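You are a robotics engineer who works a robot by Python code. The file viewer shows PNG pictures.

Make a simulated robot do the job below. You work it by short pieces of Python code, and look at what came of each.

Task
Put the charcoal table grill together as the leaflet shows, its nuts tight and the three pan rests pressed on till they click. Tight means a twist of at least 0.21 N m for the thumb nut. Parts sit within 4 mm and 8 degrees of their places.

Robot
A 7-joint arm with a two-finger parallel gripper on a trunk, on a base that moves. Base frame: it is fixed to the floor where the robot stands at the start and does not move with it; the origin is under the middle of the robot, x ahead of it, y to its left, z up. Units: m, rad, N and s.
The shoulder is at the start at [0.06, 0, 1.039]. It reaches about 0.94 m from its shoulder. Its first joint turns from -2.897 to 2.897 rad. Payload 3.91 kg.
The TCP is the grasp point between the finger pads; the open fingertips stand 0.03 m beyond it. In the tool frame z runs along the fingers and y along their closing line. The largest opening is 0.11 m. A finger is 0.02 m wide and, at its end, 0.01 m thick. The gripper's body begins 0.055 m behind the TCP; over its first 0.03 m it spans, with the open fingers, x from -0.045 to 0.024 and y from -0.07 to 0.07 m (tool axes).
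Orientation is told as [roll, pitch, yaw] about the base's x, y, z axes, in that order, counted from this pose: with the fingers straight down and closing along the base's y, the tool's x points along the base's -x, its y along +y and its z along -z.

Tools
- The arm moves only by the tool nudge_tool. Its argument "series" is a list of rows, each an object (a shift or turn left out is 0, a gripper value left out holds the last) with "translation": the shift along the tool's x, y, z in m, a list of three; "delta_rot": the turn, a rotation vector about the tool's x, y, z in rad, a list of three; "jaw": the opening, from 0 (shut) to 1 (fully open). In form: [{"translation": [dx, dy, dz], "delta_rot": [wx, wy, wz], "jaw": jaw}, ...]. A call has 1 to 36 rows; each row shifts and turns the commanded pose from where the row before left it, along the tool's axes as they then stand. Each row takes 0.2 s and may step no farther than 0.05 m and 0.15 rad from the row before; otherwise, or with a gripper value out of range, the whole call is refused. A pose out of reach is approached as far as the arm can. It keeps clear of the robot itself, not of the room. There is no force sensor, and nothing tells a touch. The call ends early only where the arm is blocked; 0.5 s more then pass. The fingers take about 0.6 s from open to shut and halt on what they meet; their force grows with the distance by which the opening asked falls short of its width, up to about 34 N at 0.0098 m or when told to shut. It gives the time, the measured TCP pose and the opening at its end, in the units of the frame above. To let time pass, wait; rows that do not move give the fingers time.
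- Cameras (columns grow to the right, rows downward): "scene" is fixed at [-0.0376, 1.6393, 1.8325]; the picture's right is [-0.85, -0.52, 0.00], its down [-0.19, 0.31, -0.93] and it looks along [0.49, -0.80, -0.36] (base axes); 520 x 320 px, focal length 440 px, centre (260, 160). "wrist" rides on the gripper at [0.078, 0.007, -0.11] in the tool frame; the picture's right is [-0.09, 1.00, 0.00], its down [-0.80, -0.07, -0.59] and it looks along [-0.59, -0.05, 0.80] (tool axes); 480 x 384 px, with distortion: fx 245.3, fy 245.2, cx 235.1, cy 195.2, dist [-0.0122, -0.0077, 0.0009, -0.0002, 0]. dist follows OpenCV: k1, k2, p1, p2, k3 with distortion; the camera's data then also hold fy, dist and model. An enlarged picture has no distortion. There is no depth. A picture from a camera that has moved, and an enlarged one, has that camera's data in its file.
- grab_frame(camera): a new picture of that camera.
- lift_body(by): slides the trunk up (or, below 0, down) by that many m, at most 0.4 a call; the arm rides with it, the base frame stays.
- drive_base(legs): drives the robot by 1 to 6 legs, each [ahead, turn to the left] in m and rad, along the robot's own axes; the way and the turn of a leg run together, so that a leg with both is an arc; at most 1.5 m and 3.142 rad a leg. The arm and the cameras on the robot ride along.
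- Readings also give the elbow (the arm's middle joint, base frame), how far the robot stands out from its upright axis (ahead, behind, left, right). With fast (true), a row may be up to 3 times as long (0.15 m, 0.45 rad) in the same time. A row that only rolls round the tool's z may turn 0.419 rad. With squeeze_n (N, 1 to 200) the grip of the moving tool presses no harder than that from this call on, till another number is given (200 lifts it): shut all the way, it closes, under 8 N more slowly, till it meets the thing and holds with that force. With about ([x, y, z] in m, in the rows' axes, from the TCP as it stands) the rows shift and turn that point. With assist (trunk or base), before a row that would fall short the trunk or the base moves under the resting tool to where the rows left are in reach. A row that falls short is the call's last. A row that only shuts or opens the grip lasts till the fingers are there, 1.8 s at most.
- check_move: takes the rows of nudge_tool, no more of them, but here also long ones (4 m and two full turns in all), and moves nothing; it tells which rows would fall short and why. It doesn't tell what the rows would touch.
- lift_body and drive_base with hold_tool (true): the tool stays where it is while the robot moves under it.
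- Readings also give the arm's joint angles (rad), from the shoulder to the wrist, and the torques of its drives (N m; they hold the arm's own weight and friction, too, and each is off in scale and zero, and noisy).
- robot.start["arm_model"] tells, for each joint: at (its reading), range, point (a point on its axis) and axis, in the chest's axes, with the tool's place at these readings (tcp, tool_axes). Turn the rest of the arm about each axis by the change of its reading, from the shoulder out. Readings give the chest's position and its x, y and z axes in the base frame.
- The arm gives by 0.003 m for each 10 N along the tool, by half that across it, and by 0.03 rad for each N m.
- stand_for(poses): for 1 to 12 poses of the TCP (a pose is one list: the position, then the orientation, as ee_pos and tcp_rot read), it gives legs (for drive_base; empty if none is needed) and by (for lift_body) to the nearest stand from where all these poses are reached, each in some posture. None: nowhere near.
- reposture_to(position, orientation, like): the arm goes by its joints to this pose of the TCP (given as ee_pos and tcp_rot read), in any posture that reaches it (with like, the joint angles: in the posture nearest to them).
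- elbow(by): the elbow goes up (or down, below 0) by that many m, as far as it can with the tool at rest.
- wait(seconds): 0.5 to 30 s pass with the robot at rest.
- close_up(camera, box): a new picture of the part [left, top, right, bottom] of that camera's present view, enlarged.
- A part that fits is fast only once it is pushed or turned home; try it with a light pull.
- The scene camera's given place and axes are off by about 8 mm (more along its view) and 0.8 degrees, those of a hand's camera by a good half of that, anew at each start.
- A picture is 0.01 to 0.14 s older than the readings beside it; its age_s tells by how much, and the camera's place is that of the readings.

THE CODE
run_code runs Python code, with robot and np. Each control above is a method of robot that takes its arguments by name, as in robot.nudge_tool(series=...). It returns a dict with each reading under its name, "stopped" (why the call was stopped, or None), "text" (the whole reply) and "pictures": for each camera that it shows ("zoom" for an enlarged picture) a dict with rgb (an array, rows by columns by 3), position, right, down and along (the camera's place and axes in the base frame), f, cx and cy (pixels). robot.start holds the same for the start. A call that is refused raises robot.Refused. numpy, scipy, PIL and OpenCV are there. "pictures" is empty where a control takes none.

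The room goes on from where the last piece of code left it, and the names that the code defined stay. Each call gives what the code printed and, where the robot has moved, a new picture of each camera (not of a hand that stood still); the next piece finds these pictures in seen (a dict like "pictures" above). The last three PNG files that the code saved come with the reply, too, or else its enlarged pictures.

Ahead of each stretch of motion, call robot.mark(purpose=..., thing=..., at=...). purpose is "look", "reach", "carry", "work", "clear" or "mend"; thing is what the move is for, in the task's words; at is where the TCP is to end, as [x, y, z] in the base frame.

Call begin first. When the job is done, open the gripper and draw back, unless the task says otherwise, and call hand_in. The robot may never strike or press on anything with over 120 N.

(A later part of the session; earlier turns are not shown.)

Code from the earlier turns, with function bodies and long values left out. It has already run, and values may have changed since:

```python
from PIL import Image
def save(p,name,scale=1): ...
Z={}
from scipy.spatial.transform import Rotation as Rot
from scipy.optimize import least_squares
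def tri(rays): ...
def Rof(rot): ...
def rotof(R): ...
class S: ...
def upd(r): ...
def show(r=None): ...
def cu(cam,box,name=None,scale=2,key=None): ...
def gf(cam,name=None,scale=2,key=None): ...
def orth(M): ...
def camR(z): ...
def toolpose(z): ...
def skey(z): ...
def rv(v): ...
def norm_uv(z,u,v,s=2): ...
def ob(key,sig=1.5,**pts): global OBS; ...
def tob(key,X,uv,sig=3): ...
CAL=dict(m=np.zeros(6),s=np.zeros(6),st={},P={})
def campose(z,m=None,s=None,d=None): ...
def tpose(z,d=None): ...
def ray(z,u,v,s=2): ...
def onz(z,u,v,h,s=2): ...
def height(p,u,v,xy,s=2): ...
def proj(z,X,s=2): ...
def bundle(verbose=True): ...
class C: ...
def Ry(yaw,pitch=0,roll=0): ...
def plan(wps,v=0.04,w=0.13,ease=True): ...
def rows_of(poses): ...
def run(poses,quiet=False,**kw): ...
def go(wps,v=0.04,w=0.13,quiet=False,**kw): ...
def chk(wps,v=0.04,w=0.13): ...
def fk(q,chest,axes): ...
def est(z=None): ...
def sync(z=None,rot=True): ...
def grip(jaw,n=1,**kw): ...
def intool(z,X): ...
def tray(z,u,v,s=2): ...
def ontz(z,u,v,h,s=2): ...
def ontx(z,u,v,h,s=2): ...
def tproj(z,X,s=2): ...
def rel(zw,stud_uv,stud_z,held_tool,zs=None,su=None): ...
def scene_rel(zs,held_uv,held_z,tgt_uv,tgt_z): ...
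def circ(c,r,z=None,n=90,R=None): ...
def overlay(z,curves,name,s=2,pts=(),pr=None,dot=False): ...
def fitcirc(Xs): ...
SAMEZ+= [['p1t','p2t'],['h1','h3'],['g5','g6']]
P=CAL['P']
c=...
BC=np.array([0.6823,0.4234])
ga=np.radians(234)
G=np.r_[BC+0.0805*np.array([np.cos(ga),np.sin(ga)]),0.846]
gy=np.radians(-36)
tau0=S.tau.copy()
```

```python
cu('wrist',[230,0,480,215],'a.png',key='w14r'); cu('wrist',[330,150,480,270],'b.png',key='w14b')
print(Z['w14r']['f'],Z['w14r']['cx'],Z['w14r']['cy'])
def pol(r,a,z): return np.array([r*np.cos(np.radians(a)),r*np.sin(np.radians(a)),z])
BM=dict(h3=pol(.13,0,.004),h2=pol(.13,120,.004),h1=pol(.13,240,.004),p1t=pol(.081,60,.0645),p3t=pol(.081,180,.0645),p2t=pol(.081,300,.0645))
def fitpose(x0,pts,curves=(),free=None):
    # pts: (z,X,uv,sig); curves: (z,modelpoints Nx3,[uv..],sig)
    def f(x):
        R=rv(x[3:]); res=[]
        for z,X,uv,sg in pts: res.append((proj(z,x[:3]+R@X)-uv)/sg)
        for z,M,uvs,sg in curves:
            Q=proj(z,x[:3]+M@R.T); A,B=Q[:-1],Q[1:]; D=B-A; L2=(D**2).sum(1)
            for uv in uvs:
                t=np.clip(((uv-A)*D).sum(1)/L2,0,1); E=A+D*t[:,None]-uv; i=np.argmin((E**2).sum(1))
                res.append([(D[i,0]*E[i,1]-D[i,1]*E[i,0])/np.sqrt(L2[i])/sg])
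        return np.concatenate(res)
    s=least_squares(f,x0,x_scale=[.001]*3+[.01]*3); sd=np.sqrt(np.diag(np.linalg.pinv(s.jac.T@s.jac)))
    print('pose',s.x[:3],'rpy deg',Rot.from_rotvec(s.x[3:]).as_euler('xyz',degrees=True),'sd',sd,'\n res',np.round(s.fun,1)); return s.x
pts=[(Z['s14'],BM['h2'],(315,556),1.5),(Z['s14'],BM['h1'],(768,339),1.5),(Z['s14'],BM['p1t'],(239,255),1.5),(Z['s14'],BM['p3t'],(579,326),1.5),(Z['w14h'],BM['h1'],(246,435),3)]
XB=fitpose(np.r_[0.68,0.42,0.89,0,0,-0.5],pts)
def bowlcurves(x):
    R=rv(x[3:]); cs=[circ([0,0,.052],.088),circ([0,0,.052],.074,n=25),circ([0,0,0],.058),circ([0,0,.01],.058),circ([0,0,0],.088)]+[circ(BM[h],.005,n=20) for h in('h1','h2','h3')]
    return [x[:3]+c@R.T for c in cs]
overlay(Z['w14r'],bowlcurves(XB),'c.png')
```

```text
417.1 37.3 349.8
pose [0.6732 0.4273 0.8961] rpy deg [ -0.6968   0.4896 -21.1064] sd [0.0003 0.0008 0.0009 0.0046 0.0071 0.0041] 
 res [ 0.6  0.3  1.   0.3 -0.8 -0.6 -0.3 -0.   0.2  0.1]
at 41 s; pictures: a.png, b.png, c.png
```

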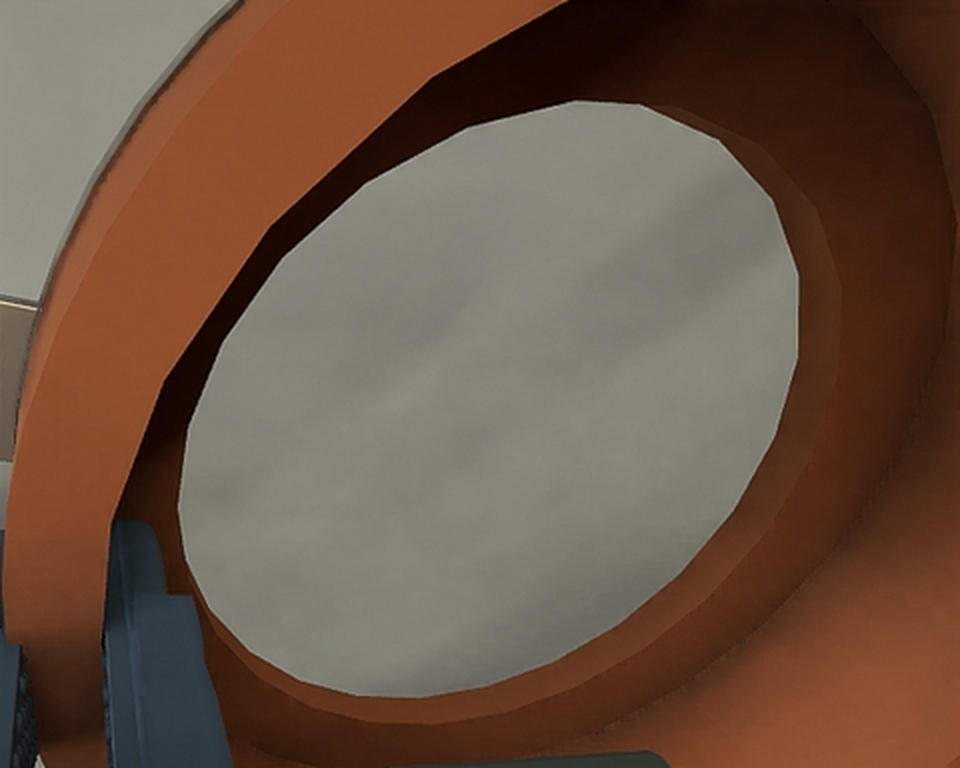

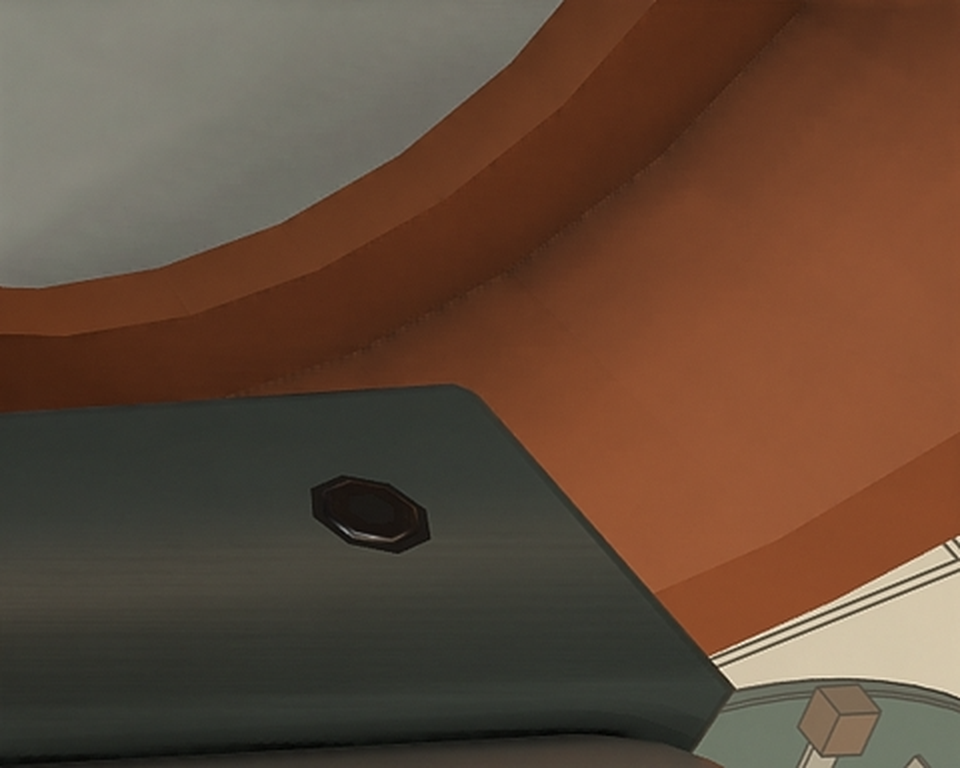

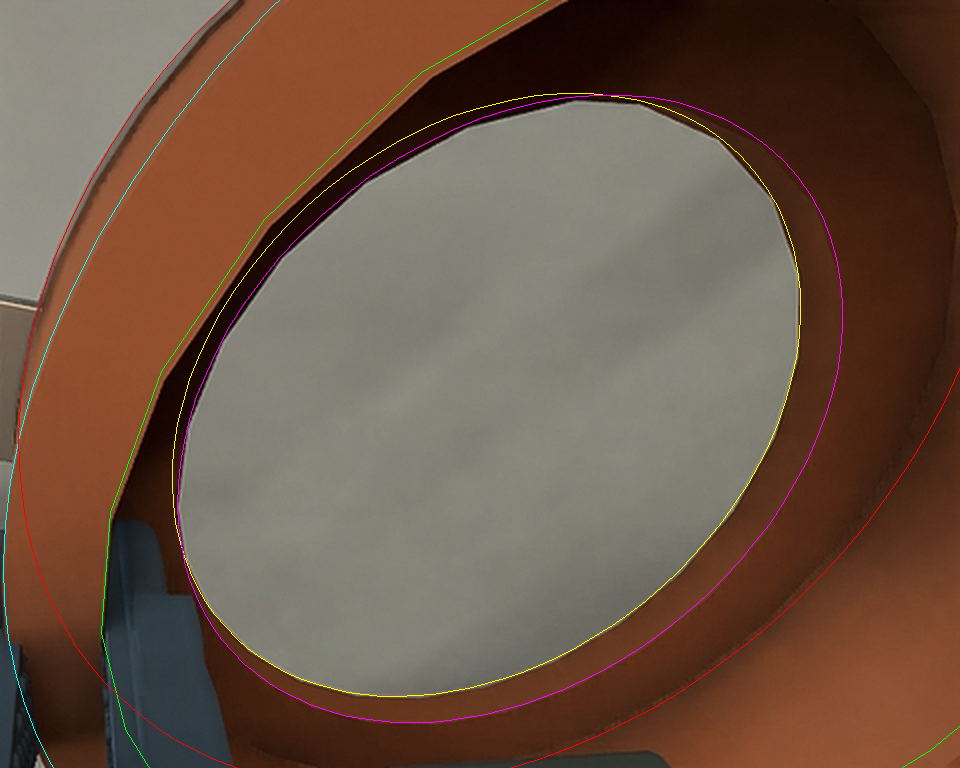

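```python
VP=[('w14r','rim',[(433,75),(268,231),(163,382),(112,522)]),('w14r','lt',[(577,100),(470,127),(366,183),(281,260),(220,348),(189,430),(178,508)]),
('w14r','lb',[(719,140),(772,201),(798,276),(797,356),(776,433),(735,506),(681,572),(423,697),(360,695),(302,680)]),
('w14b','lb',[(511,65),(402,154),(283,222),(160,267),(40,288)]),('w14b','lt',[(562,106),(445,199),(318,270),(191,315),(70,335)]),('w14b','rim',[(780,538)]),('w14h','rim',[(902,497)])]
MD=np.array([.074,.052,.058,.010,.081,.0645])
def vert(kind,a,md): return pol(md[0],a,md[1]) if kind=='rim' else pol(md[2],a,md[3] if kind=='lt' else 0)
AS=[]
for k,kind,uvs in VP:
    for uv in uvs:
        e=[np.linalg.norm(proj(Z[k],XB[:3]+rv(XB[3:])@vert(kind,15*i,MD))-uv) for i in range(24)]; AS.append((k,kind,15*int(np.argmin(e)),uv))
def f(x):
    R=rv(x[3:6]); md=x[6:12]; sh=x[12:15]; res=[(md-MD)/[.001,.001,.001,.001,.001,.001],sh/.001]
    for k,kind,a,uv in AS: res.append((proj(Z[k],x[:3]+R@vert(kind,a,md))-uv)/2.5)
    for z,X,uv,sg in pts:
        X=X.copy()
        if X[2]>.05: X[:2]*=md[4]/.081; X[2]=md[5]
        res.append((proj(z,x[:3]+R@X+(sh if z['cam']=='scene' else 0))-uv)/sg)
    return np.concatenate(res)
s=least_squares(f,np.r_[XB,MD,0,0,0],x_scale=.001,loss='soft_l1'); sd=np.sqrt(np.diag(np.linalg.pinv(s.jac.T@s.jac)))
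print(s.x,sd,np.round(s.fun,1),Rot.from_rotvec(s.x[3:6]).as_euler('xyz',degrees=True),sep='\n')
XB=s.x[:6]; MD=s.x[6:12]
p,R=tpose(Z['w14h']); Bt=R.T@(XB[:3]-p); BR=R.T@rv(XB[3:]); print('bowl in tool',Bt,BR)
PC=(P['s1t']+P['s2t']+P['s3t'])/3
ang=np.mean([np.arctan2(*(P[n]-PC)[1::-1])-np.radians(a) for n,a in(('s1t',0),('s3t',120),('s2t',-120))]); print(PC,np.degrees(ang),[np.linalg.norm(P[n]-PC) for n in('s1t','s2t','s3t')])
def bowl_tool(zb):
    Rt=rv([0,0,ang])@BR.T; return np.r_[PC[:2],zb]-Rt@Bt,Rt
print(bowl_tool(0.849)[0],rotof(bowl_tool(0.849)[1]))
```

```text
[ 0.6735  0.427   0.8967 -0.0085  0.0122 -0.3709  0.0741  0.0546  0.0579  0.0099  0.0809  0.064  -0.0003  0.0001 -0.0005]
[0.0002 0.0001 0.0004 0.002  0.0023 0.001  0.0003 0.0003 0.0002 0.0002 0.0005 0.0006 0.0006 0.0008 0.0007]
[ 0.1  2.6 -0.1 -0.1 -0.1 -0.5 -0.3  0.1 -0.5 -0.3  0.4  0.5 -1.8  0.2 -0.2 -0.6  0.8 -0.4  0.4 -0.9  0.5  0.2  0.4  0.7 -0.3  1.2 -1.6 -0.2 -0.3  0.1  0.2
 -0.1  0.   0.3 -0.6  0.3 -0.5  0.4  0.  -0.6  1.2 -0.5  1.3 -0.3  0.2 -1.   0.2 -0.9  0.3 -0.8  0.1  0.3 -1.4 -0.5 -0.  -0.5  0.3  0.2  0.2  0.4  0.1  0.7
 -0.8  0.2 -0.1  0.9 -0.4  0.7 -0.1 -0.8  0.3 -0.3 -0.1  0.1  0.   0.1 -0.5  1.2  0.5 -0.4 -0.5 -0.7  0.2 -0.1  0.6]
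[ -0.6013   0.5924 -21.2568]
bowl in tool [0.0081 0.0794 0.0483] [[-0.9658  0.259  -0.0119]
 [ 0.2589  0.9659  0.0069]
 [ 0.0132  0.0036 -0.9999]]
[ 0.7006 -0.0003  0.8698] 1.252934604430344 [np.float64(0.1297877485462282), np.float64(0.12988891622698398), np.float64(0.12987920211994083)]
[ 0.6889 -0.0795  0.8969] [ 0.0069 -0.0119 -0.2401]
at 41 s; pictures: none, as the robot has not moved
```

```python
pt,Rt=bowl_tool(0.881)
pm,Rm=tpose(Z['w14h'])
dR=Rm.T@C.R; dp=C.p-pm
Rc=Rt@rv(Rot.from_matrix(dR).as_rotvec()*[1,1,0]); pc=pt+[0.001,0,0]
robot.mark(purpose='carry',thing='fire bowl',at=bowl_tool(0.849)[0].tolist())
Rmid=C.R@rv(Rot.from_matrix(C.R.T@Rc).as_rotvec()*0.6)
go([([0.65,0.10,0.95],Rmid,None),(pc+[-0.004,0.015,0.017],Rc,None),(pc,None,None,0.01)],v=0.035)
gf('wrist',key='w15f'); est(Z['w15f'])
cu('scene',[272,195,342,250],'b.png',key='s15'); cu('wrist',[110,20,270,148],'c.png',key='w15h'); cu('wrist',[230,0,480,215],'a.png',key='w15r')
```

```text
t 45.6 p [0.6867, -0.0791, 0.9303] rot [0.013, -0.016, -0.245] gap 0.0107 stopped None
  q [-0.23, 0.431, -0.499, 2.051, 0.328, 0.717, -0.232] tau [-0.18, -19.27, -2.24, -7.91, 0.51, 0.28, -0.16] base [0.1969, -0.0021, -0.002] chest [0.1958, 0.0008, 1.0395]
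  err mm [-3.2028  0.3779  1.4146] mrad [-1.9225 -8.5048 -4.8999]
cmd [ 0.6899 -0.0795  0.9289] ee [ 0.6867 -0.0791  0.9303] cam [ 0.6861 -0.0794  0.929 ] fk [ 0.6859 -0.0783  0.929 ]
   rot cmd [ 0.0128 -0.0073 -0.2401] ee [0.013, -0.016, -0.245] cam [ 0.0119 -0.0162 -0.2444] fk [ 0.0121 -0.0159 -0.2473]
at 46 s; pictures: scene, wrist, b.png, c.png, a.png
```

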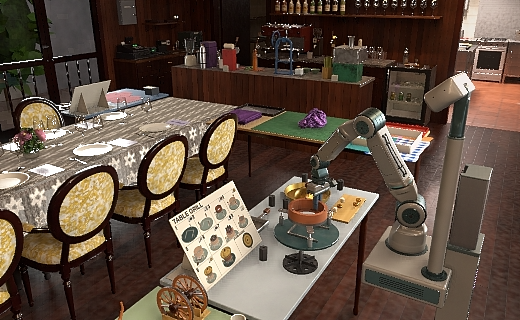

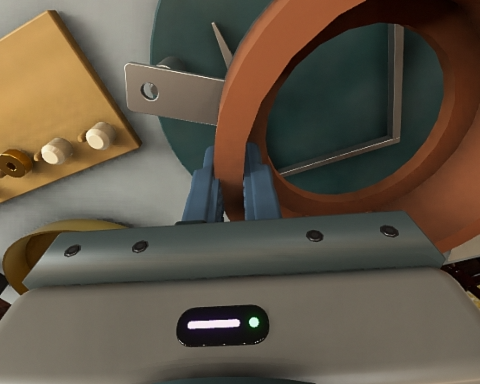

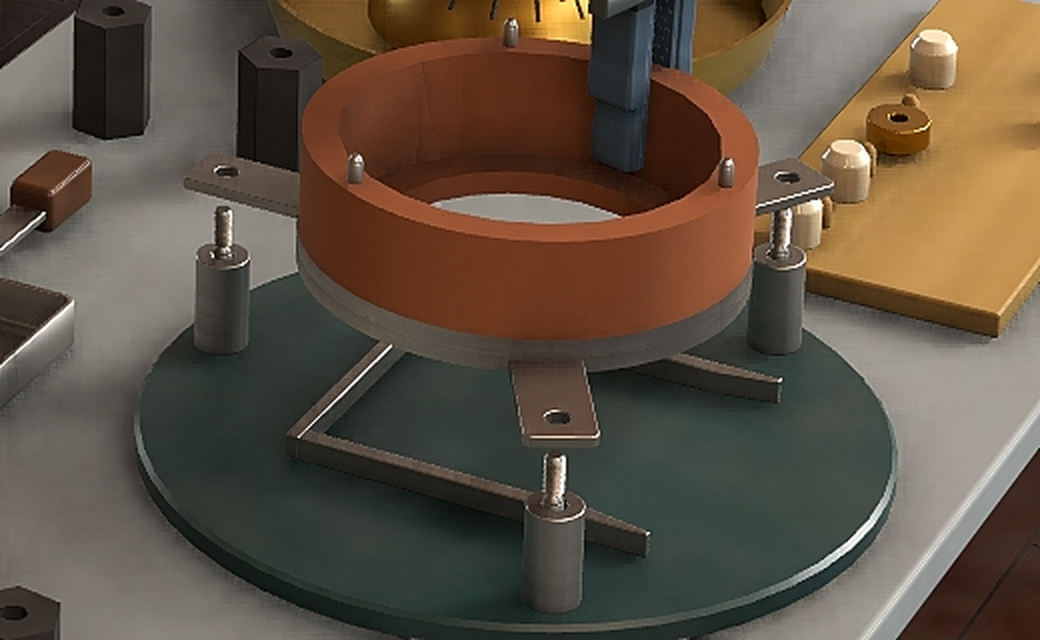

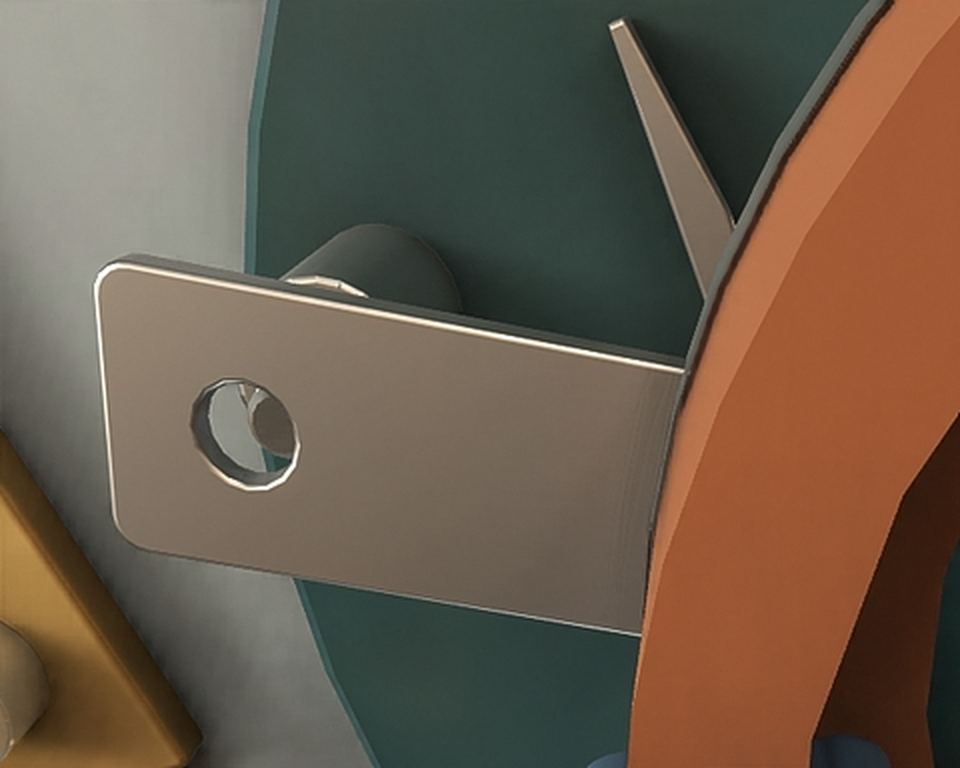

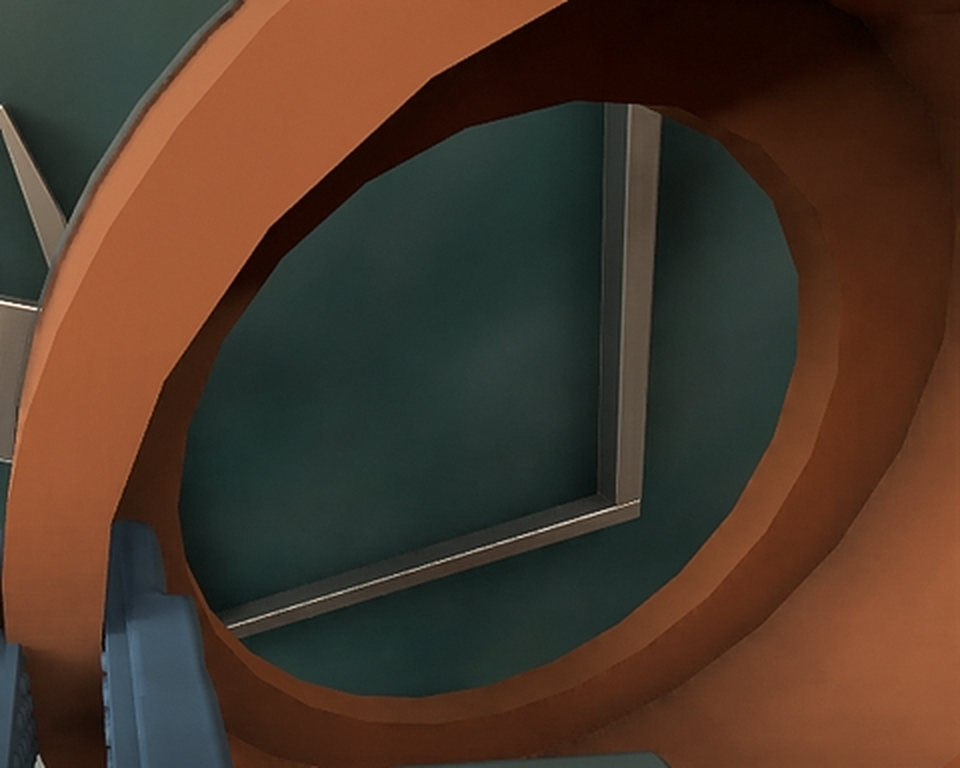

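```python
ob('w15h',sig=2.5,u3=(617,26),s2t=(277,427)); ob('w15r',sig=2,uc2=(639,517))
ob('s15',sig=2,s1t=(224,209),s3t=(555,457),uc2=(286,437),u3=(779,381),u4=(648,535))
bundle(False); P=CAL['P']
BM.update(p1t=pol(.081,60,.064),p3t=pol(.081,180,.064),p2t=pol(.081,300,.064))
def bowl_now(z):
    p,R=tpose(z); return p+R@Bt,R@BR
def report(b,R):
    print('bowl',b,Rot.from_matrix(R).as_euler('xyz',degrees=True))
    for h,s_ in(('h3','s1t'),('h2','s3t'),('h1','s2t')): print('  ',h,'stud-hole mm',(P[s_]-(b+R@BM[h]))*1000)
b,R=bowl_now(Z['w15h']); report(b,R)
sp=dict(h3=(226,172),h2=(557,416),h1=(787,177),p1t=(356,156),p3t=(727,160),p2t=(511,22))
for n,uv in sp.items(): print(n,proj(Z['s15'],b+R@BM[n])-uv)
x=fitpose(np.r_[b,Rot.from_matrix(R).as_rotvec()],[(Z['s15'],BM[n],uv,1.5) for n,uv in sp.items()]+[(Z['w15h'],BM['h1'],(246,435),2)]+[(Z[k.replace('14','15')],vert(kind,a,MD),uv,4) for k,kind,a,uv in AS if k=='w14r'])
report(x[:3],rv(x[3:]))
```

```text
cost 36.3 n 192
mount [-0.0039  0.     -0.0002  0.0007  0.0052  0.0009] [0.0003 0.0002 0.0004 0.0015 0.001  0.001 ]
scene [0.0035 0.0024 0.009  0.008  0.007  0.0042] [0.0029 0.0035 0.0041 0.0017 0.0014 0.0018]
bowl [0.6987 0.001  0.8818] [ 0.2502 -0.3172  1.0046]
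   h3 stud-hole mm [  1.6201  -0.7827 -16.5668]
   h2 stud-hole mm [  1.4293  -1.6524 -16.028 ]
   h1 stud-hole mm [  2.3127  -1.6665 -14.9722]
h3 [0.7064 1.9364]
h2 [1.1568 3.3872]
h1 [0.5398 0.2983]
p1t [-1.0111  3.8124]
p3t [-0.9149  2.0369]
p2t [-1.3765  0.9522]
pose [0.6987 0.001  0.8822] rpy deg [ 0.4923 -0.336   0.9619] sd [0.0001 0.0001 0.0002 0.0021 0.0024 0.0013] 
 res [ 0.7  0.5  0.8  0.8  0.5  0.3 -0.4  1.1 -0.3  0.5 -0.5  0.2 -0.3  0.3 -0.5  0.3 -0.1 -1.  -0.4  0.  -0.8  0.6  0.1  0.3 -0.4  0.3  0.2  0.3  0.5 -0.2  0.7
 -1.  -0.2 -0.2  0.   0.2  0.5  0.1  0.8 -0.2  0.8 -0.1  0.8  0.3  0.2  1.1  0.1  1.2  0.2  0.5 -0.6  0.4 -0.6  0.4 -0.5  0.2]
bowl [0.6987 0.001  0.8822] [ 0.4923 -0.336   0.9619]
   h3 stud-hole mm [  1.6617  -0.6405 -17.0653]
   h2 stud-hole mm [  1.3919  -1.6538 -16.938 ]
   h1 stud-hole mm [  2.4375  -1.6714 -14.9308]
at 46 s; pictures: none, as the robot has not moved
```

```python
def bowl_corr(b,R,zb,gain=1.0):
    dRw=rv([0,0,ang])@R.T; dRw=rv(Rot.from_matrix(dRw).as_rotvec()*gain)
    tgt=np.r_[b[:2]+(PC[:2]-b[:2])*gain,zb]
    pm=b-R@BR.T@Bt
    pn=tgt+dRw@(pm-b)
    return C.p+(pn-pm),dRw@C.R
PC=(P['s1t']+P['s2t']+P['s3t'])/3
bb=(b+x[:3])/2; RR=orth(R+rv(x[3:]))
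q,Q=bowl_corr(bb,RR,0.8735)
go([(q,Q,None,0.004)])
gf('wrist',key='w16f'); est(Z['w16f'])
cu('scene',[272,195,342,250],'b.png',key='s16'); cu('wrist',[110,20,270,148],'c.png',key='w16h'); cu('wrist',[230,0,480,215],'a.png',key='w16r')
b,R=bowl_now(Z['w16h']); report(b,R)
```

```text
t 47.1 p [0.6884, -0.08, 0.9212] rot [0.005, -0.008, -0.236] gap 0.0107 stopped None
  q [-0.223, 0.456, -0.49, 2.044, 0.33, 0.71, -0.243] tau [0.03, -19.16, -1.62, -7.47, 0.52, 0.23, -0.17] base [0.1969, -0.0021, -0.002] chest [0.1959, 0.0008, 1.0395]
  err mm [-3.9265  0.5914  0.2467] mrad [-1.1744 -4.4306 -0.6326]
cmd [ 0.6923 -0.0806  0.921 ] ee [ 0.6884 -0.08    0.9212] cam [ 0.6884 -0.081   0.9218] fk [ 0.6876 -0.0789  0.92  ]
   rot cmd [ 0.0051 -0.0034 -0.2354] ee [0.005, -0.008, -0.236] cam [ 0.0062 -0.0071 -0.2388] fk [ 0.0039 -0.0058 -0.2353]
bowl [ 0.6997 -0.0012  0.8736] [-0.0061  0.2569  1.4084]
   h3 stud-hole mm [ 0.6285  0.5389 -7.0447]
   h2 stud-hole mm [ 1.2004  1.059  -7.9561]
   h1 stud-hole mm [ 0.5025  1.0137 -7.9074]
at 47 s; pictures: scene, wrist, b.png, c.png, a.png
```

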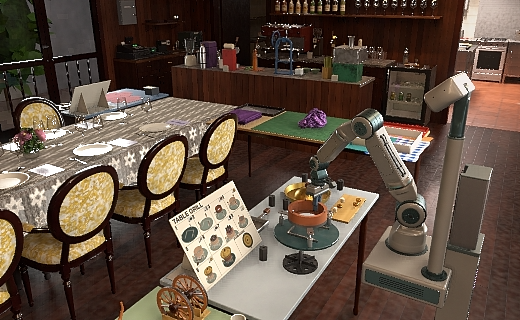

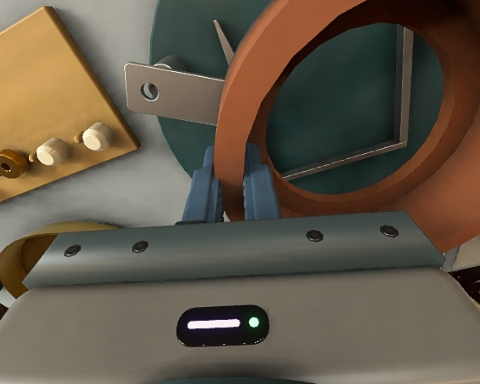

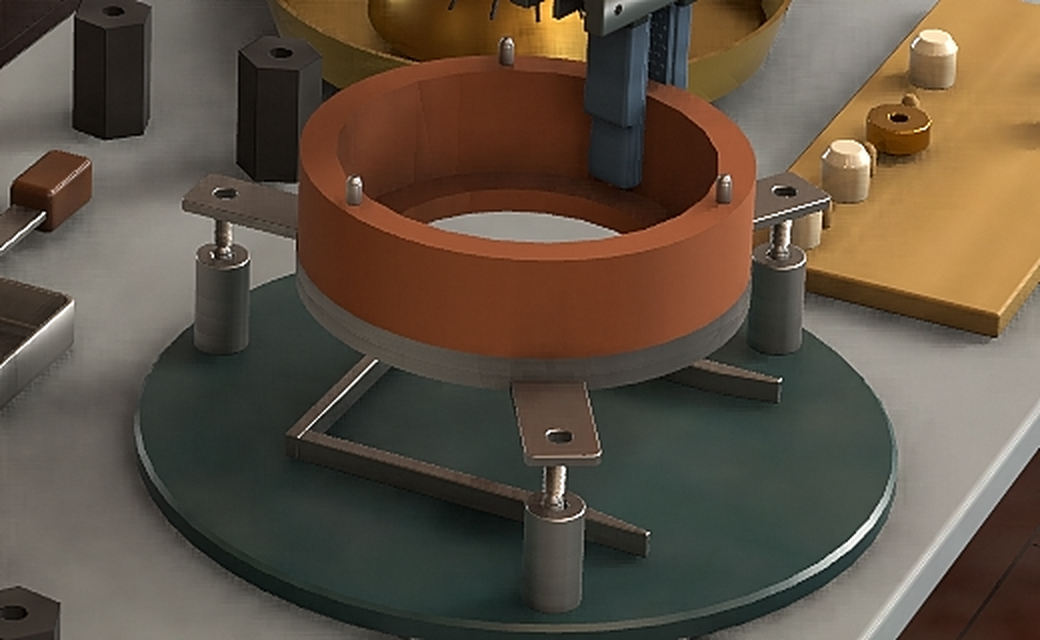

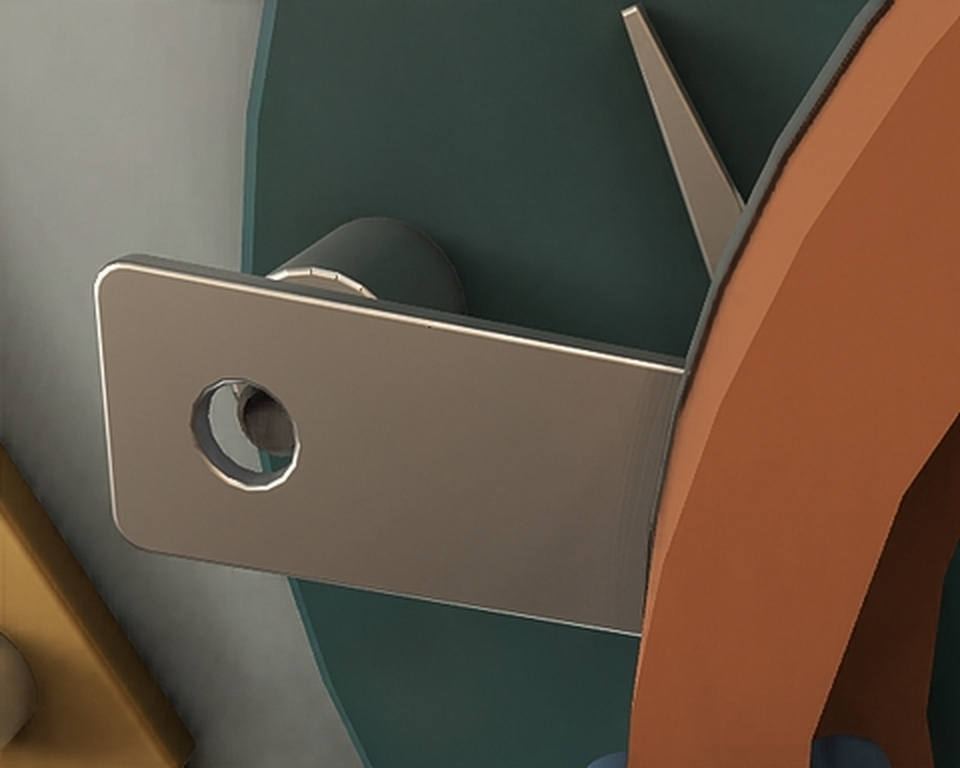

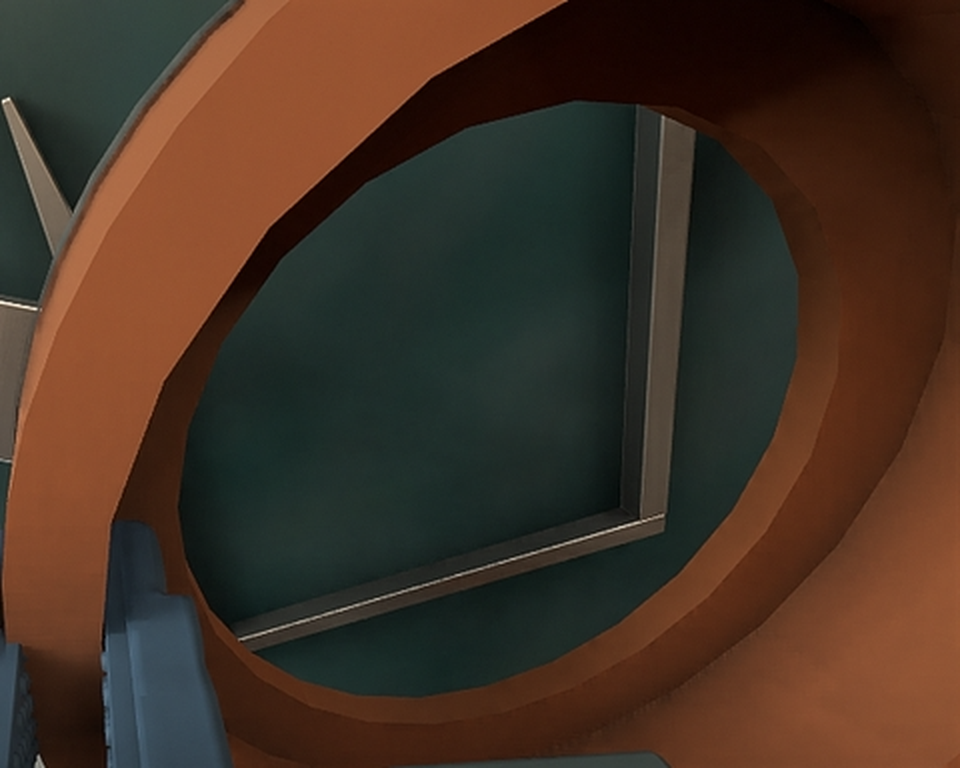

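```python
ob('w16h',sig=2.5,u3=(630,12),s2t=(273,423)); ob('w16r',sig=2,uc2=(664,531))
bundle(False); P=CAL['P']; PC=(P['s1t']+P['s2t']+P['s3t'])/3
b,R=bowl_now(Z['w16h']); report(b,R)
sp=dict(h3=(225,192),h2=(559,436),h1=(784,191),p1t=(354,179),p3t=(725,177),p2t=(506,40))
x=fitpose(np.r_[b,Rot.from_matrix(R).as_rotvec()],[(Z['s16'],BM[n],uv,1.5) for n,uv in sp.items()]+[(Z['w16h'],BM['h1'],(246,435),2)]+[(Z[k.replace('14','16')],vert(kind,a,MD),uv,4) for k,kind,a,uv in AS if k=='w14r'])
report(x[:3],rv(x[3:]))
bb=(b+x[:3])/2; RR=orth(R+rv(x[3:]))
assert np.linalg.norm(bb[:2]-PC[:2])<0.002
q,Q=bowl_corr(bb,RR,0.8715,0.6); print(q-C.p)
go([(q,Q,None,0.004),(q+[0,0,-0.009],None,None,0.003)])
cu('scene',[272,195,342,250],'b.png',key='s17'); cu('wrist',[110,20,270,148],'c.png',key='w17h')
b,R=bowl_now(Z['w17h']); report(b,R)
```

```text
cost 37.1 n 198
mount [-0.0039  0.     -0.0002  0.0007  0.0052  0.0009] [0.0003 0.0002 0.0004 0.0015 0.001  0.001 ]
scene [0.0037 0.0024 0.0088 0.008  0.0069 0.0043] [0.0029 0.0035 0.0041 0.0017 0.0014 0.0018]
bowl [ 0.6996 -0.0008  0.8733] [-0.0035  0.2568  1.4131]
   h3 stud-hole mm [ 0.7854  0.0565 -6.7662]
   h2 stud-hole mm [ 1.3333  0.6096 -7.6837]
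   h1 stud-hole mm [ 0.6271  0.5459 -7.6213]
pose [ 0.6996 -0.0008  0.8735] rpy deg [0.0818 0.1453 1.4022] sd [0.0001 0.0001 0.0002 0.0021 0.0024 0.0013] 
 res [ 0.3  1.   0.4  0.1  0.5 -0.1 -0.  -0.  -0.7  0.1  0.1 -0.1  0.1  0.6 -0.4  0.   0.2 -1.3 -0.1 -0.3 -0.5  0.3 -0.2  0.3 -0.5  0.3  0.1  0.2  0.5 -0.2  0.7
 -1.1 -0.1 -0.2  0.1  0.1  0.1  0.   0.4 -0.3  0.4 -0.3  0.5  0.1 -0.1  0.9 -0.1  1.   0.   0.3 -0.5  0.3 -0.5  0.3 -0.4  0.2]
bowl [ 0.6996 -0.0008  0.8735] [0.0818 0.1453 1.4022]
   h3 stud-hole mm [ 0.8033  0.0554 -7.1953]
   h2 stud-hole mm [ 1.3316  0.5708 -7.9008]
   h1 stud-hole mm [ 0.6693  0.508  -7.5033]
[ 0.0003  0.0003 -0.0019]
t 48.4 p [0.6892, -0.0819, 0.9087] rot [0.003, -0.008, -0.236] gap 0.0107 stopped None
  q [-0.211, 0.478, -0.478, 2.046, 0.347, 0.686, -0.257] tau [-0.25, -19.71, -1.82, -7.52, 0.38, 0.28, -0.05] base [0.1969, -0.0021, -0.002] chest [0.196, 0.0008, 1.0395]
  err mm [-3.4604 -1.5775 -1.3284] mrad [-2.7605 -1.8467  0.973 ]
bowl [ 0.7004 -0.0013  0.8608] [-0.0797  0.2418  1.4239]
   h3 stud-hole mm [-0.0556  0.5111  5.7381]
   h2 stud-hole mm [0.5135 1.1014 5.0213]
   h1 stud-hole mm [-0.2363  1.0364  4.7842]
at 48 s; pictures: scene, wrist, b.png, c.png
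```

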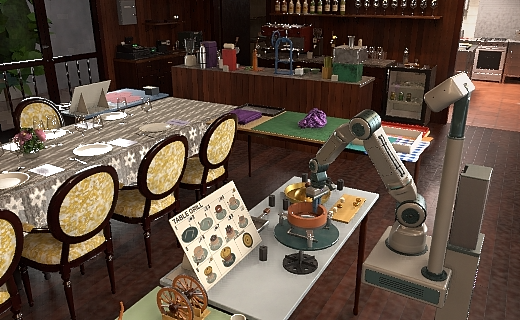

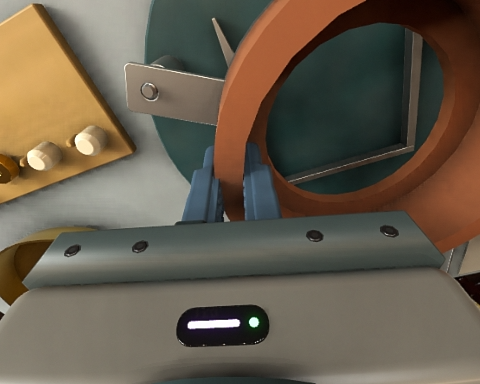

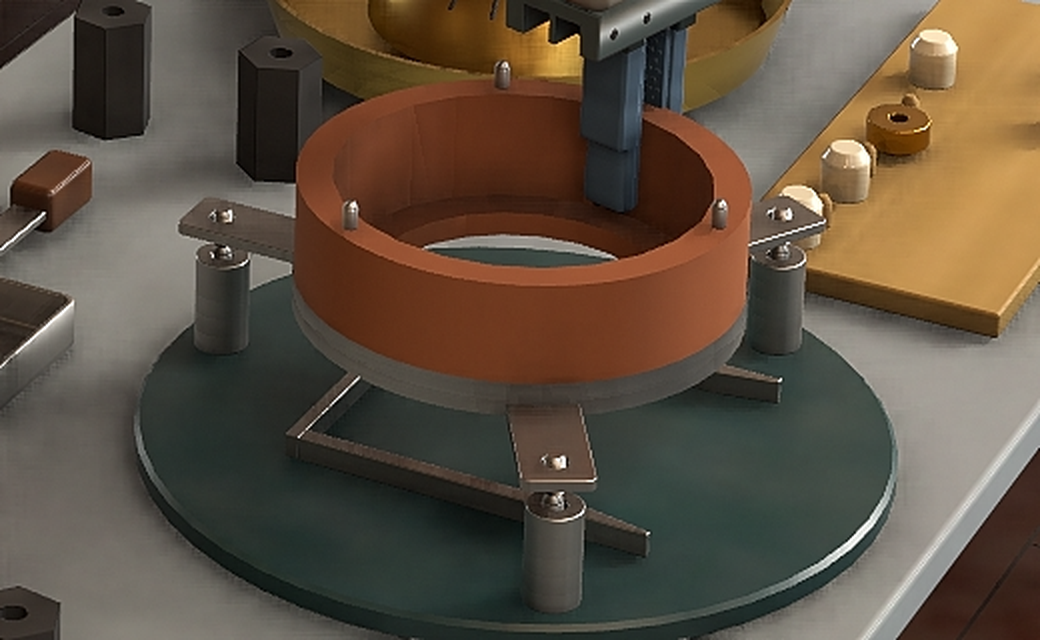

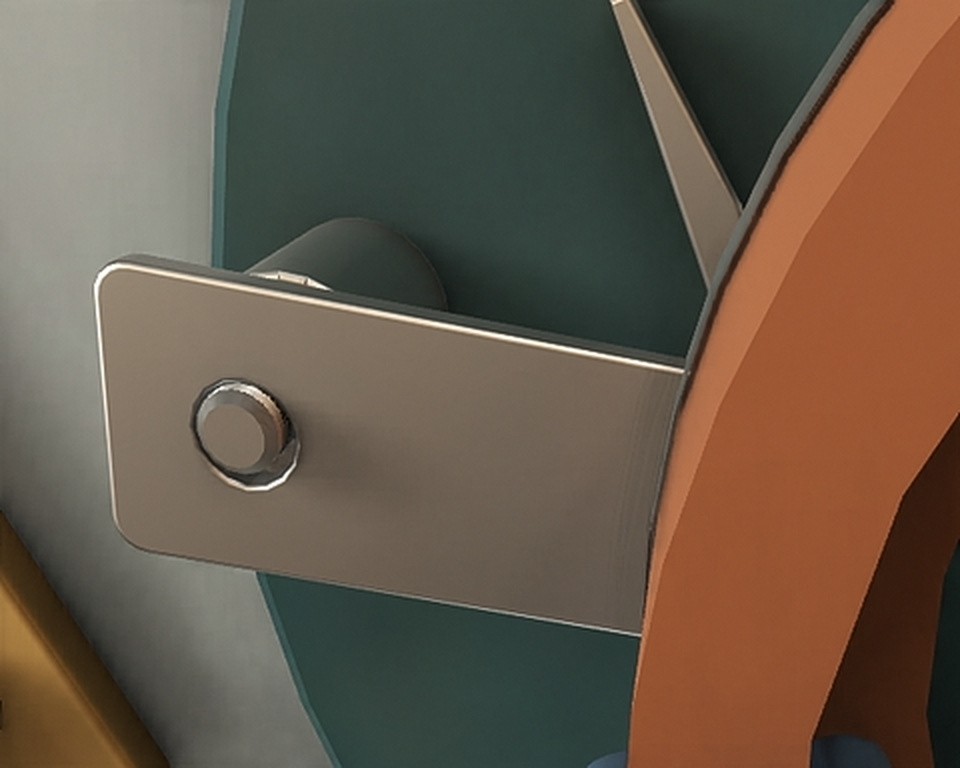

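```python
go([(C.p+[0,0.0003,-0.012],None,None,0.004)])
robot.mark(purpose='clear',thing='fire bowl',at=[0.685,-0.085,0.96])
grip(0.3)
cu('scene',[272,195,342,250],'b.png',key='s18'); cu('wrist',[110,20,270,148],'c.png',key='w18h'); cu('scene',[330,195,360,218],'a.png',key='snuts')
```

```text
t 49.8 p [0.6885, -0.08, 0.8967] rot [0.003, -0.008, -0.237] gap 0.0107 stopped None
  q [-0.201, 0.501, -0.463, 2.054, 0.367, 0.656, -0.271] tau [-0.77, -20.07, -2.06, -7.37, 0.36, 0.33, -0.19] base [0.1969, -0.0021, -0.002] chest [0.1958, 0.0008, 1.0395]
  err mm [-4.1604  0.0225 -1.3284] mrad [-2.7614 -1.8453 -0.027 ]
t 50.4 p [0.6887, -0.0795, 0.897] rot [0.001, -0.008, -0.238] gap 0.0327 stopped None
  q [-0.206, 0.501, -0.464, 2.054, 0.363, 0.656, -0.265] tau [-0.16, -16.56, -1.1, -5.22, 0.0, 0.12, -0.12] base [0.1969, -0.0021, -0.002] chest [0.1954, 0.0005, 1.0396]
at 50 s; pictures: scene, wrist, b.png, c.png, a.png
```

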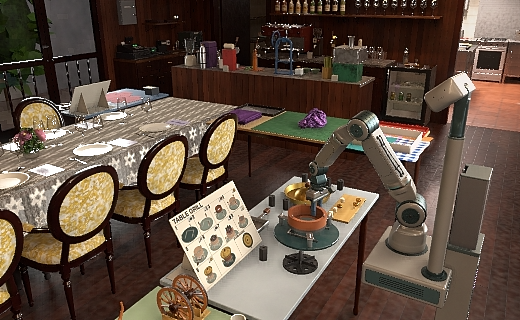

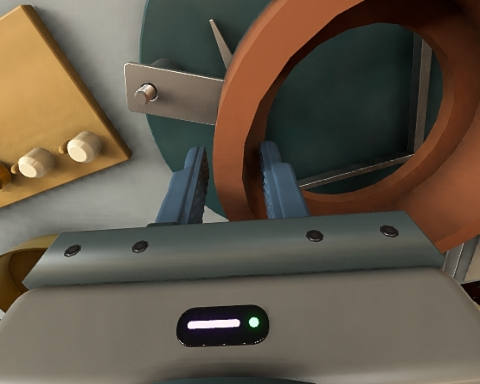

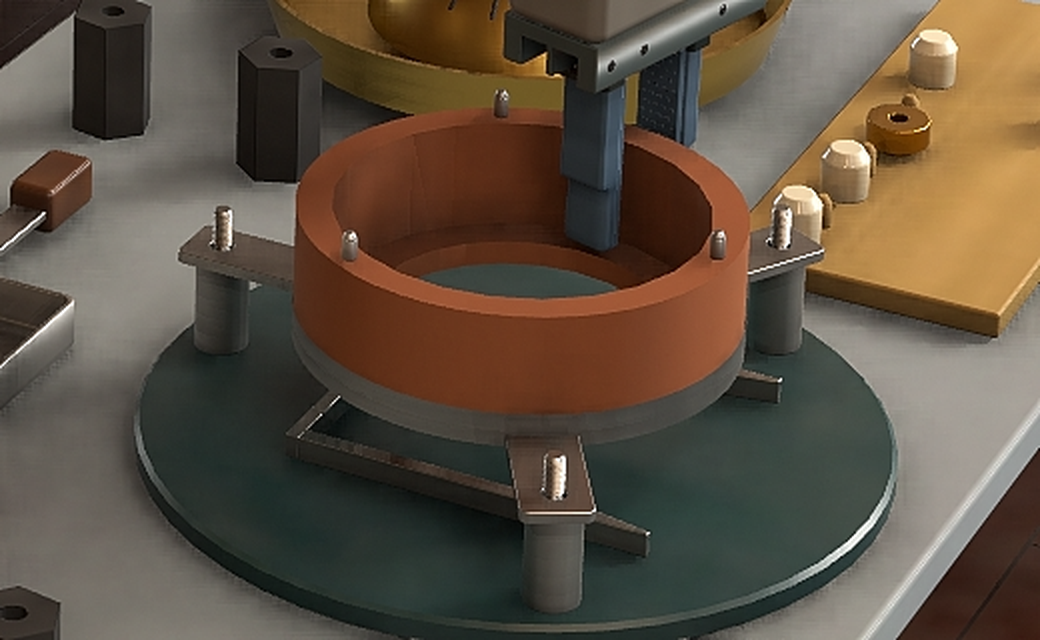

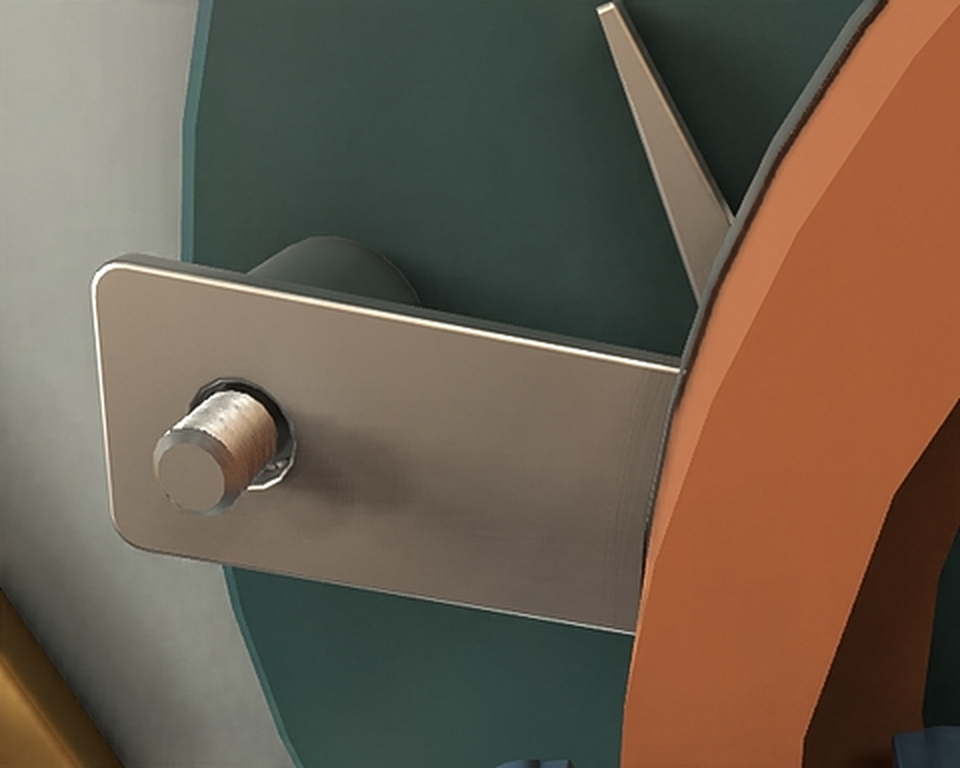

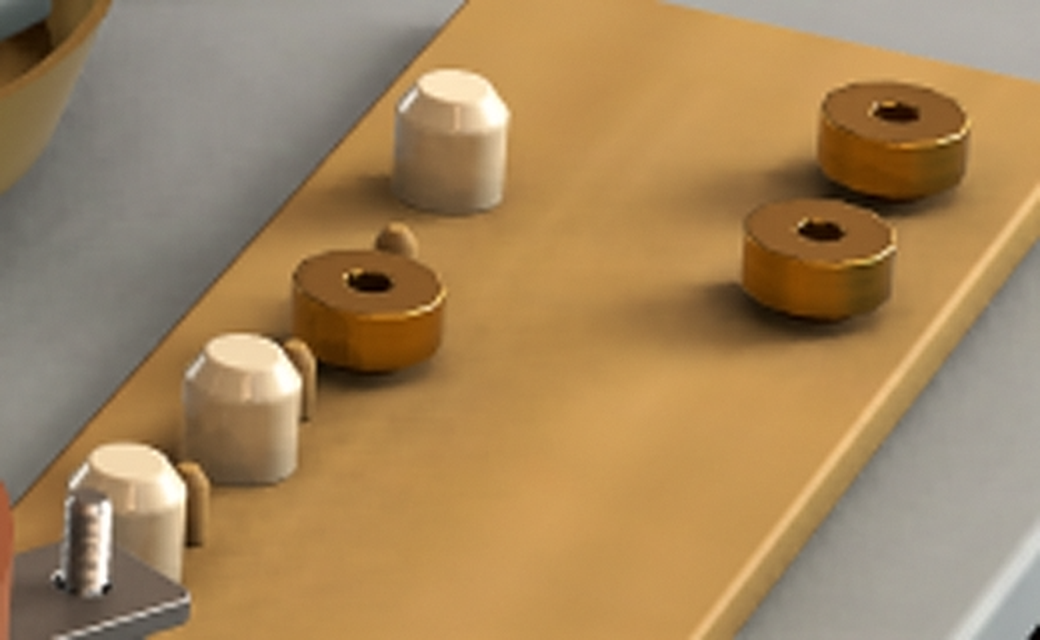

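```python
ob('w18h',sig=2.5,u3=(606,10),s2t=(190,476))
zt=P['n2'][2]
def polar(z,uvs,c,h):
    out=[]
    for uv in uvs:
        d=onz(z,*uv,h)[:2]-c[:2]; out.append((round(np.hypot(*d)*1000,1),round(np.degrees(np.arctan2(d[1],d[0]))%360,1)))
    return out
print('n2',polar(Z['w3l'],[(51,281),(97,255),(158,257),(226,289),(279,340),(300,390),(292,429),(250,451),(190,447),(124,418),(68,370),(47,321)],P['n2'],zt-.0003))
print('hole',polar(Z['w3l'],[(137,336),(215,380),(180,327),(170,386)],P['n2'],zt))
print('n1',polar(Z['w2l'],[(240,205),(253,175),(287,170),(328,182),(386,262),(375,291),(340,303)],P['n1'],zt-.0003))
print('n3',polar(Z['w9r'],[(902,143),(831,185),(779,245),(762,304),(775,347),(818,366),(880,358)],P['n3'],zt-.0003))
X=onz(Z['w3l'],300,390,zt); print('head bottom',height(Z['w3l'],351,349,X))
X=onz(Z['w9r'],779,245,zt); print('head bottom',height(Z['w9r'],716,219,X))
print('pegs',onz(Z['w4l'],204,608,0.825),onz(Z['w4l'],420,584,0.825),onz(Z['w4l'],641,559,0.825),tri([ray(Z['w9r'],646,307),ray(Z['w4l'],203,610),ray(Z['w2c'],16,575)]))
# thread
z=Z['w3p']; s=P['s2t']; o=campose(z)[0]; n=(o-s)[:2]/np.linalg.norm((o-s)[:2]); zs=np.linspace(0.853,0.869,161)
im=np.array(Image.fromarray(z['rgb']).convert('L'),float)
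from scipy.ndimage import map_coordinates
uv=proj(z,np.array([[*(s[:2]+n*.004),h] for h in zs]),1); g=map_coordinates(im,[uv[:,1],uv[:,0]],order=1)
mins=[zs[i] for i in range(2,159) if g[i]==g[max(0,i-4):i+5].min()]; print(np.round(np.array(mins)*1000,2))
print(chk([(C.p+[0,0,0.07],None,None),([0.6381,-0.1142,0.905],Ry(2.25),None),(None,Ry(0),None),(None,Ry(-2.0),None),(None,Ry(-3.5),None)])['text'][:0])
```

```text
n2 [(np.float64(14.0), np.float64(219.1)), (np.float64(13.6), np.float64(186.1)), (np.float64(13.7), np.float64(156.8)), (np.float64(13.6), np.float64(126.4)), (np.float64(13.5), np.float64(94.5)), (np.float64(13.6), np.float64(64.6)), (np.float64(13.9), np.float64(36.4)), (np.float64(13.9), np.float64(4.8)), (np.float64(14.0), np.float64(334.2)), (np.float64(14.1), np.float64(303.3)), (np.float64(14.4), np.float64(272.4)), (np.float64(14.0), np.float64(244.7))]
hole [(np.float64(4.3), np.float64(221.8)), (np.float64(4.5), np.float64(40.9)), (np.float64(4.9), np.float64(143.1)), (np.float64(4.8), np.float64(320.7))]
n1 [(np.float64(13.7), np.float64(234.6)), (np.float64(14.3), np.float64(201.1)), (np.float64(13.8), np.float64(171.6)), (np.float64(13.8), np.float64(140.8)), (np.float64(13.2), np.float64(63.1)), (np.float64(13.3), np.float64(28.0)), (np.float64(13.8), np.float64(350.1))]
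n3 [(np.float64(13.6), np.float64(199.8)), (np.float64(13.7), np.float64(230.3)), (np.float64(13.8), np.float64(260.7)), (np.float64(13.5), np.float64(291.4)), (np.float64(13.8), np.float64(321.0)), (np.float64(13.9), np.float64(351.1)), (np.float64(14.3), np.float64(21.2))]
head bottom 0.813552432672186
head bottom 0.8130814642381253
pegs [ 0.6617 -0.3258  0.825 ] [ 0.6603 -0.2718  0.825 ] [ 0.6588 -0.2179  0.825 ] (array([ 0.6636, -0.3293,  0.8223]), [0.0005366243805924141, 0.0003152621259702918, 0.0003846826178827545])
[853.3 854.7 855.9 857.1 858.4 859.7 860.9 862.1 863.4 864.6 865.9 867.1 868.3]
every row is in reach
at 50 s; pictures: scene, wrist
```

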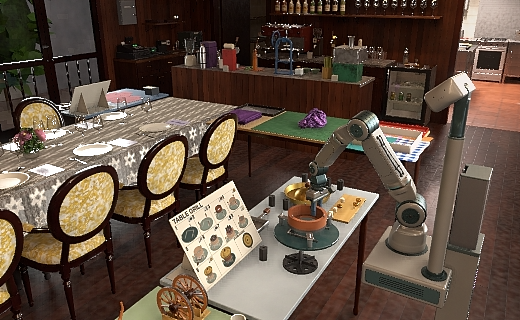

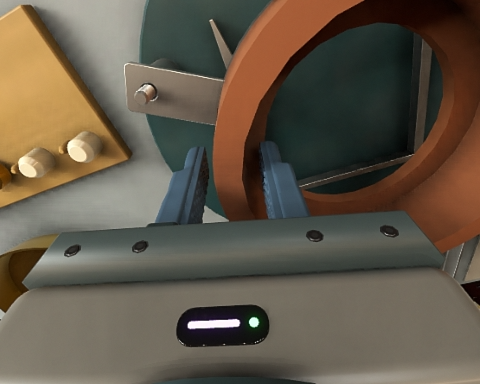

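```python
def soft(g=0.5,z=None):
    z=z or gf('wrist'); p,R=tpose(z)
    C.p=C.p+g*(p-C.p); C.R=rv(g*Rot.from_matrix(R@C.R.T).as_rotvec())@C.R
soft(0.8,Z['w18h'])
a=P['n2']; yw=np.radians(80)
robot.mark(purpose='reach',thing='thumb nut',at=[*a[:2],0.8435])
go([(C.p+[0,0,0.055],None,None,0.03),(C.p+[-0.01,-0.03,0.07],Ry(-0.1),0.38),([a[0],a[1]+0.015,0.895],Ry(yw-.08),None),([a[0],a[1],0.872],Ry(yw),None),([a[0],a[1],0.8445],None,None,0.012)],v=0.04,w=0.14)
cu('wrist',[175,105,295,205],'a.png',key='w19'); est(Z['w19'])
print(proj(Z['w19'],P['n2']),intool(Z['w19'],P['n2']))
```

```text
t 54.6 p [0.5964, -0.3647, 0.8433] rot [0.001, -0.003, 1.395] gap 0.0419 stopped None
  q [0.7, 0.677, -0.155, 1.857, 0.171, 0.623, -2.358] tau [-0.2, -20.09, -0.52, -4.73, -0.04, -0.04, -0.06] base [0.1969, -0.0021, -0.002] chest [0.1949, 0.0004, 1.0384]
  err mm [ 0.3475  1.712  -1.2   ] mrad [ 3.1284  0.4619 -1.2619]
cmd [ 0.5961 -0.3664  0.8445] ee [ 0.5964 -0.3647  0.8433] cam [ 0.5953 -0.364   0.8447] fk [ 0.5945 -0.3637  0.8431]
   rot cmd [0.     0.     1.3963] ee [0.001, -0.003, 1.395] cam [ 0.0021 -0.004   1.3919] fk [ 0.0005 -0.0035  1.3954]
[456.419  452.0825] [ 0.002  -0.0006  0.0198]
at 55 s; pictures: scene, wrist, a.png
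```

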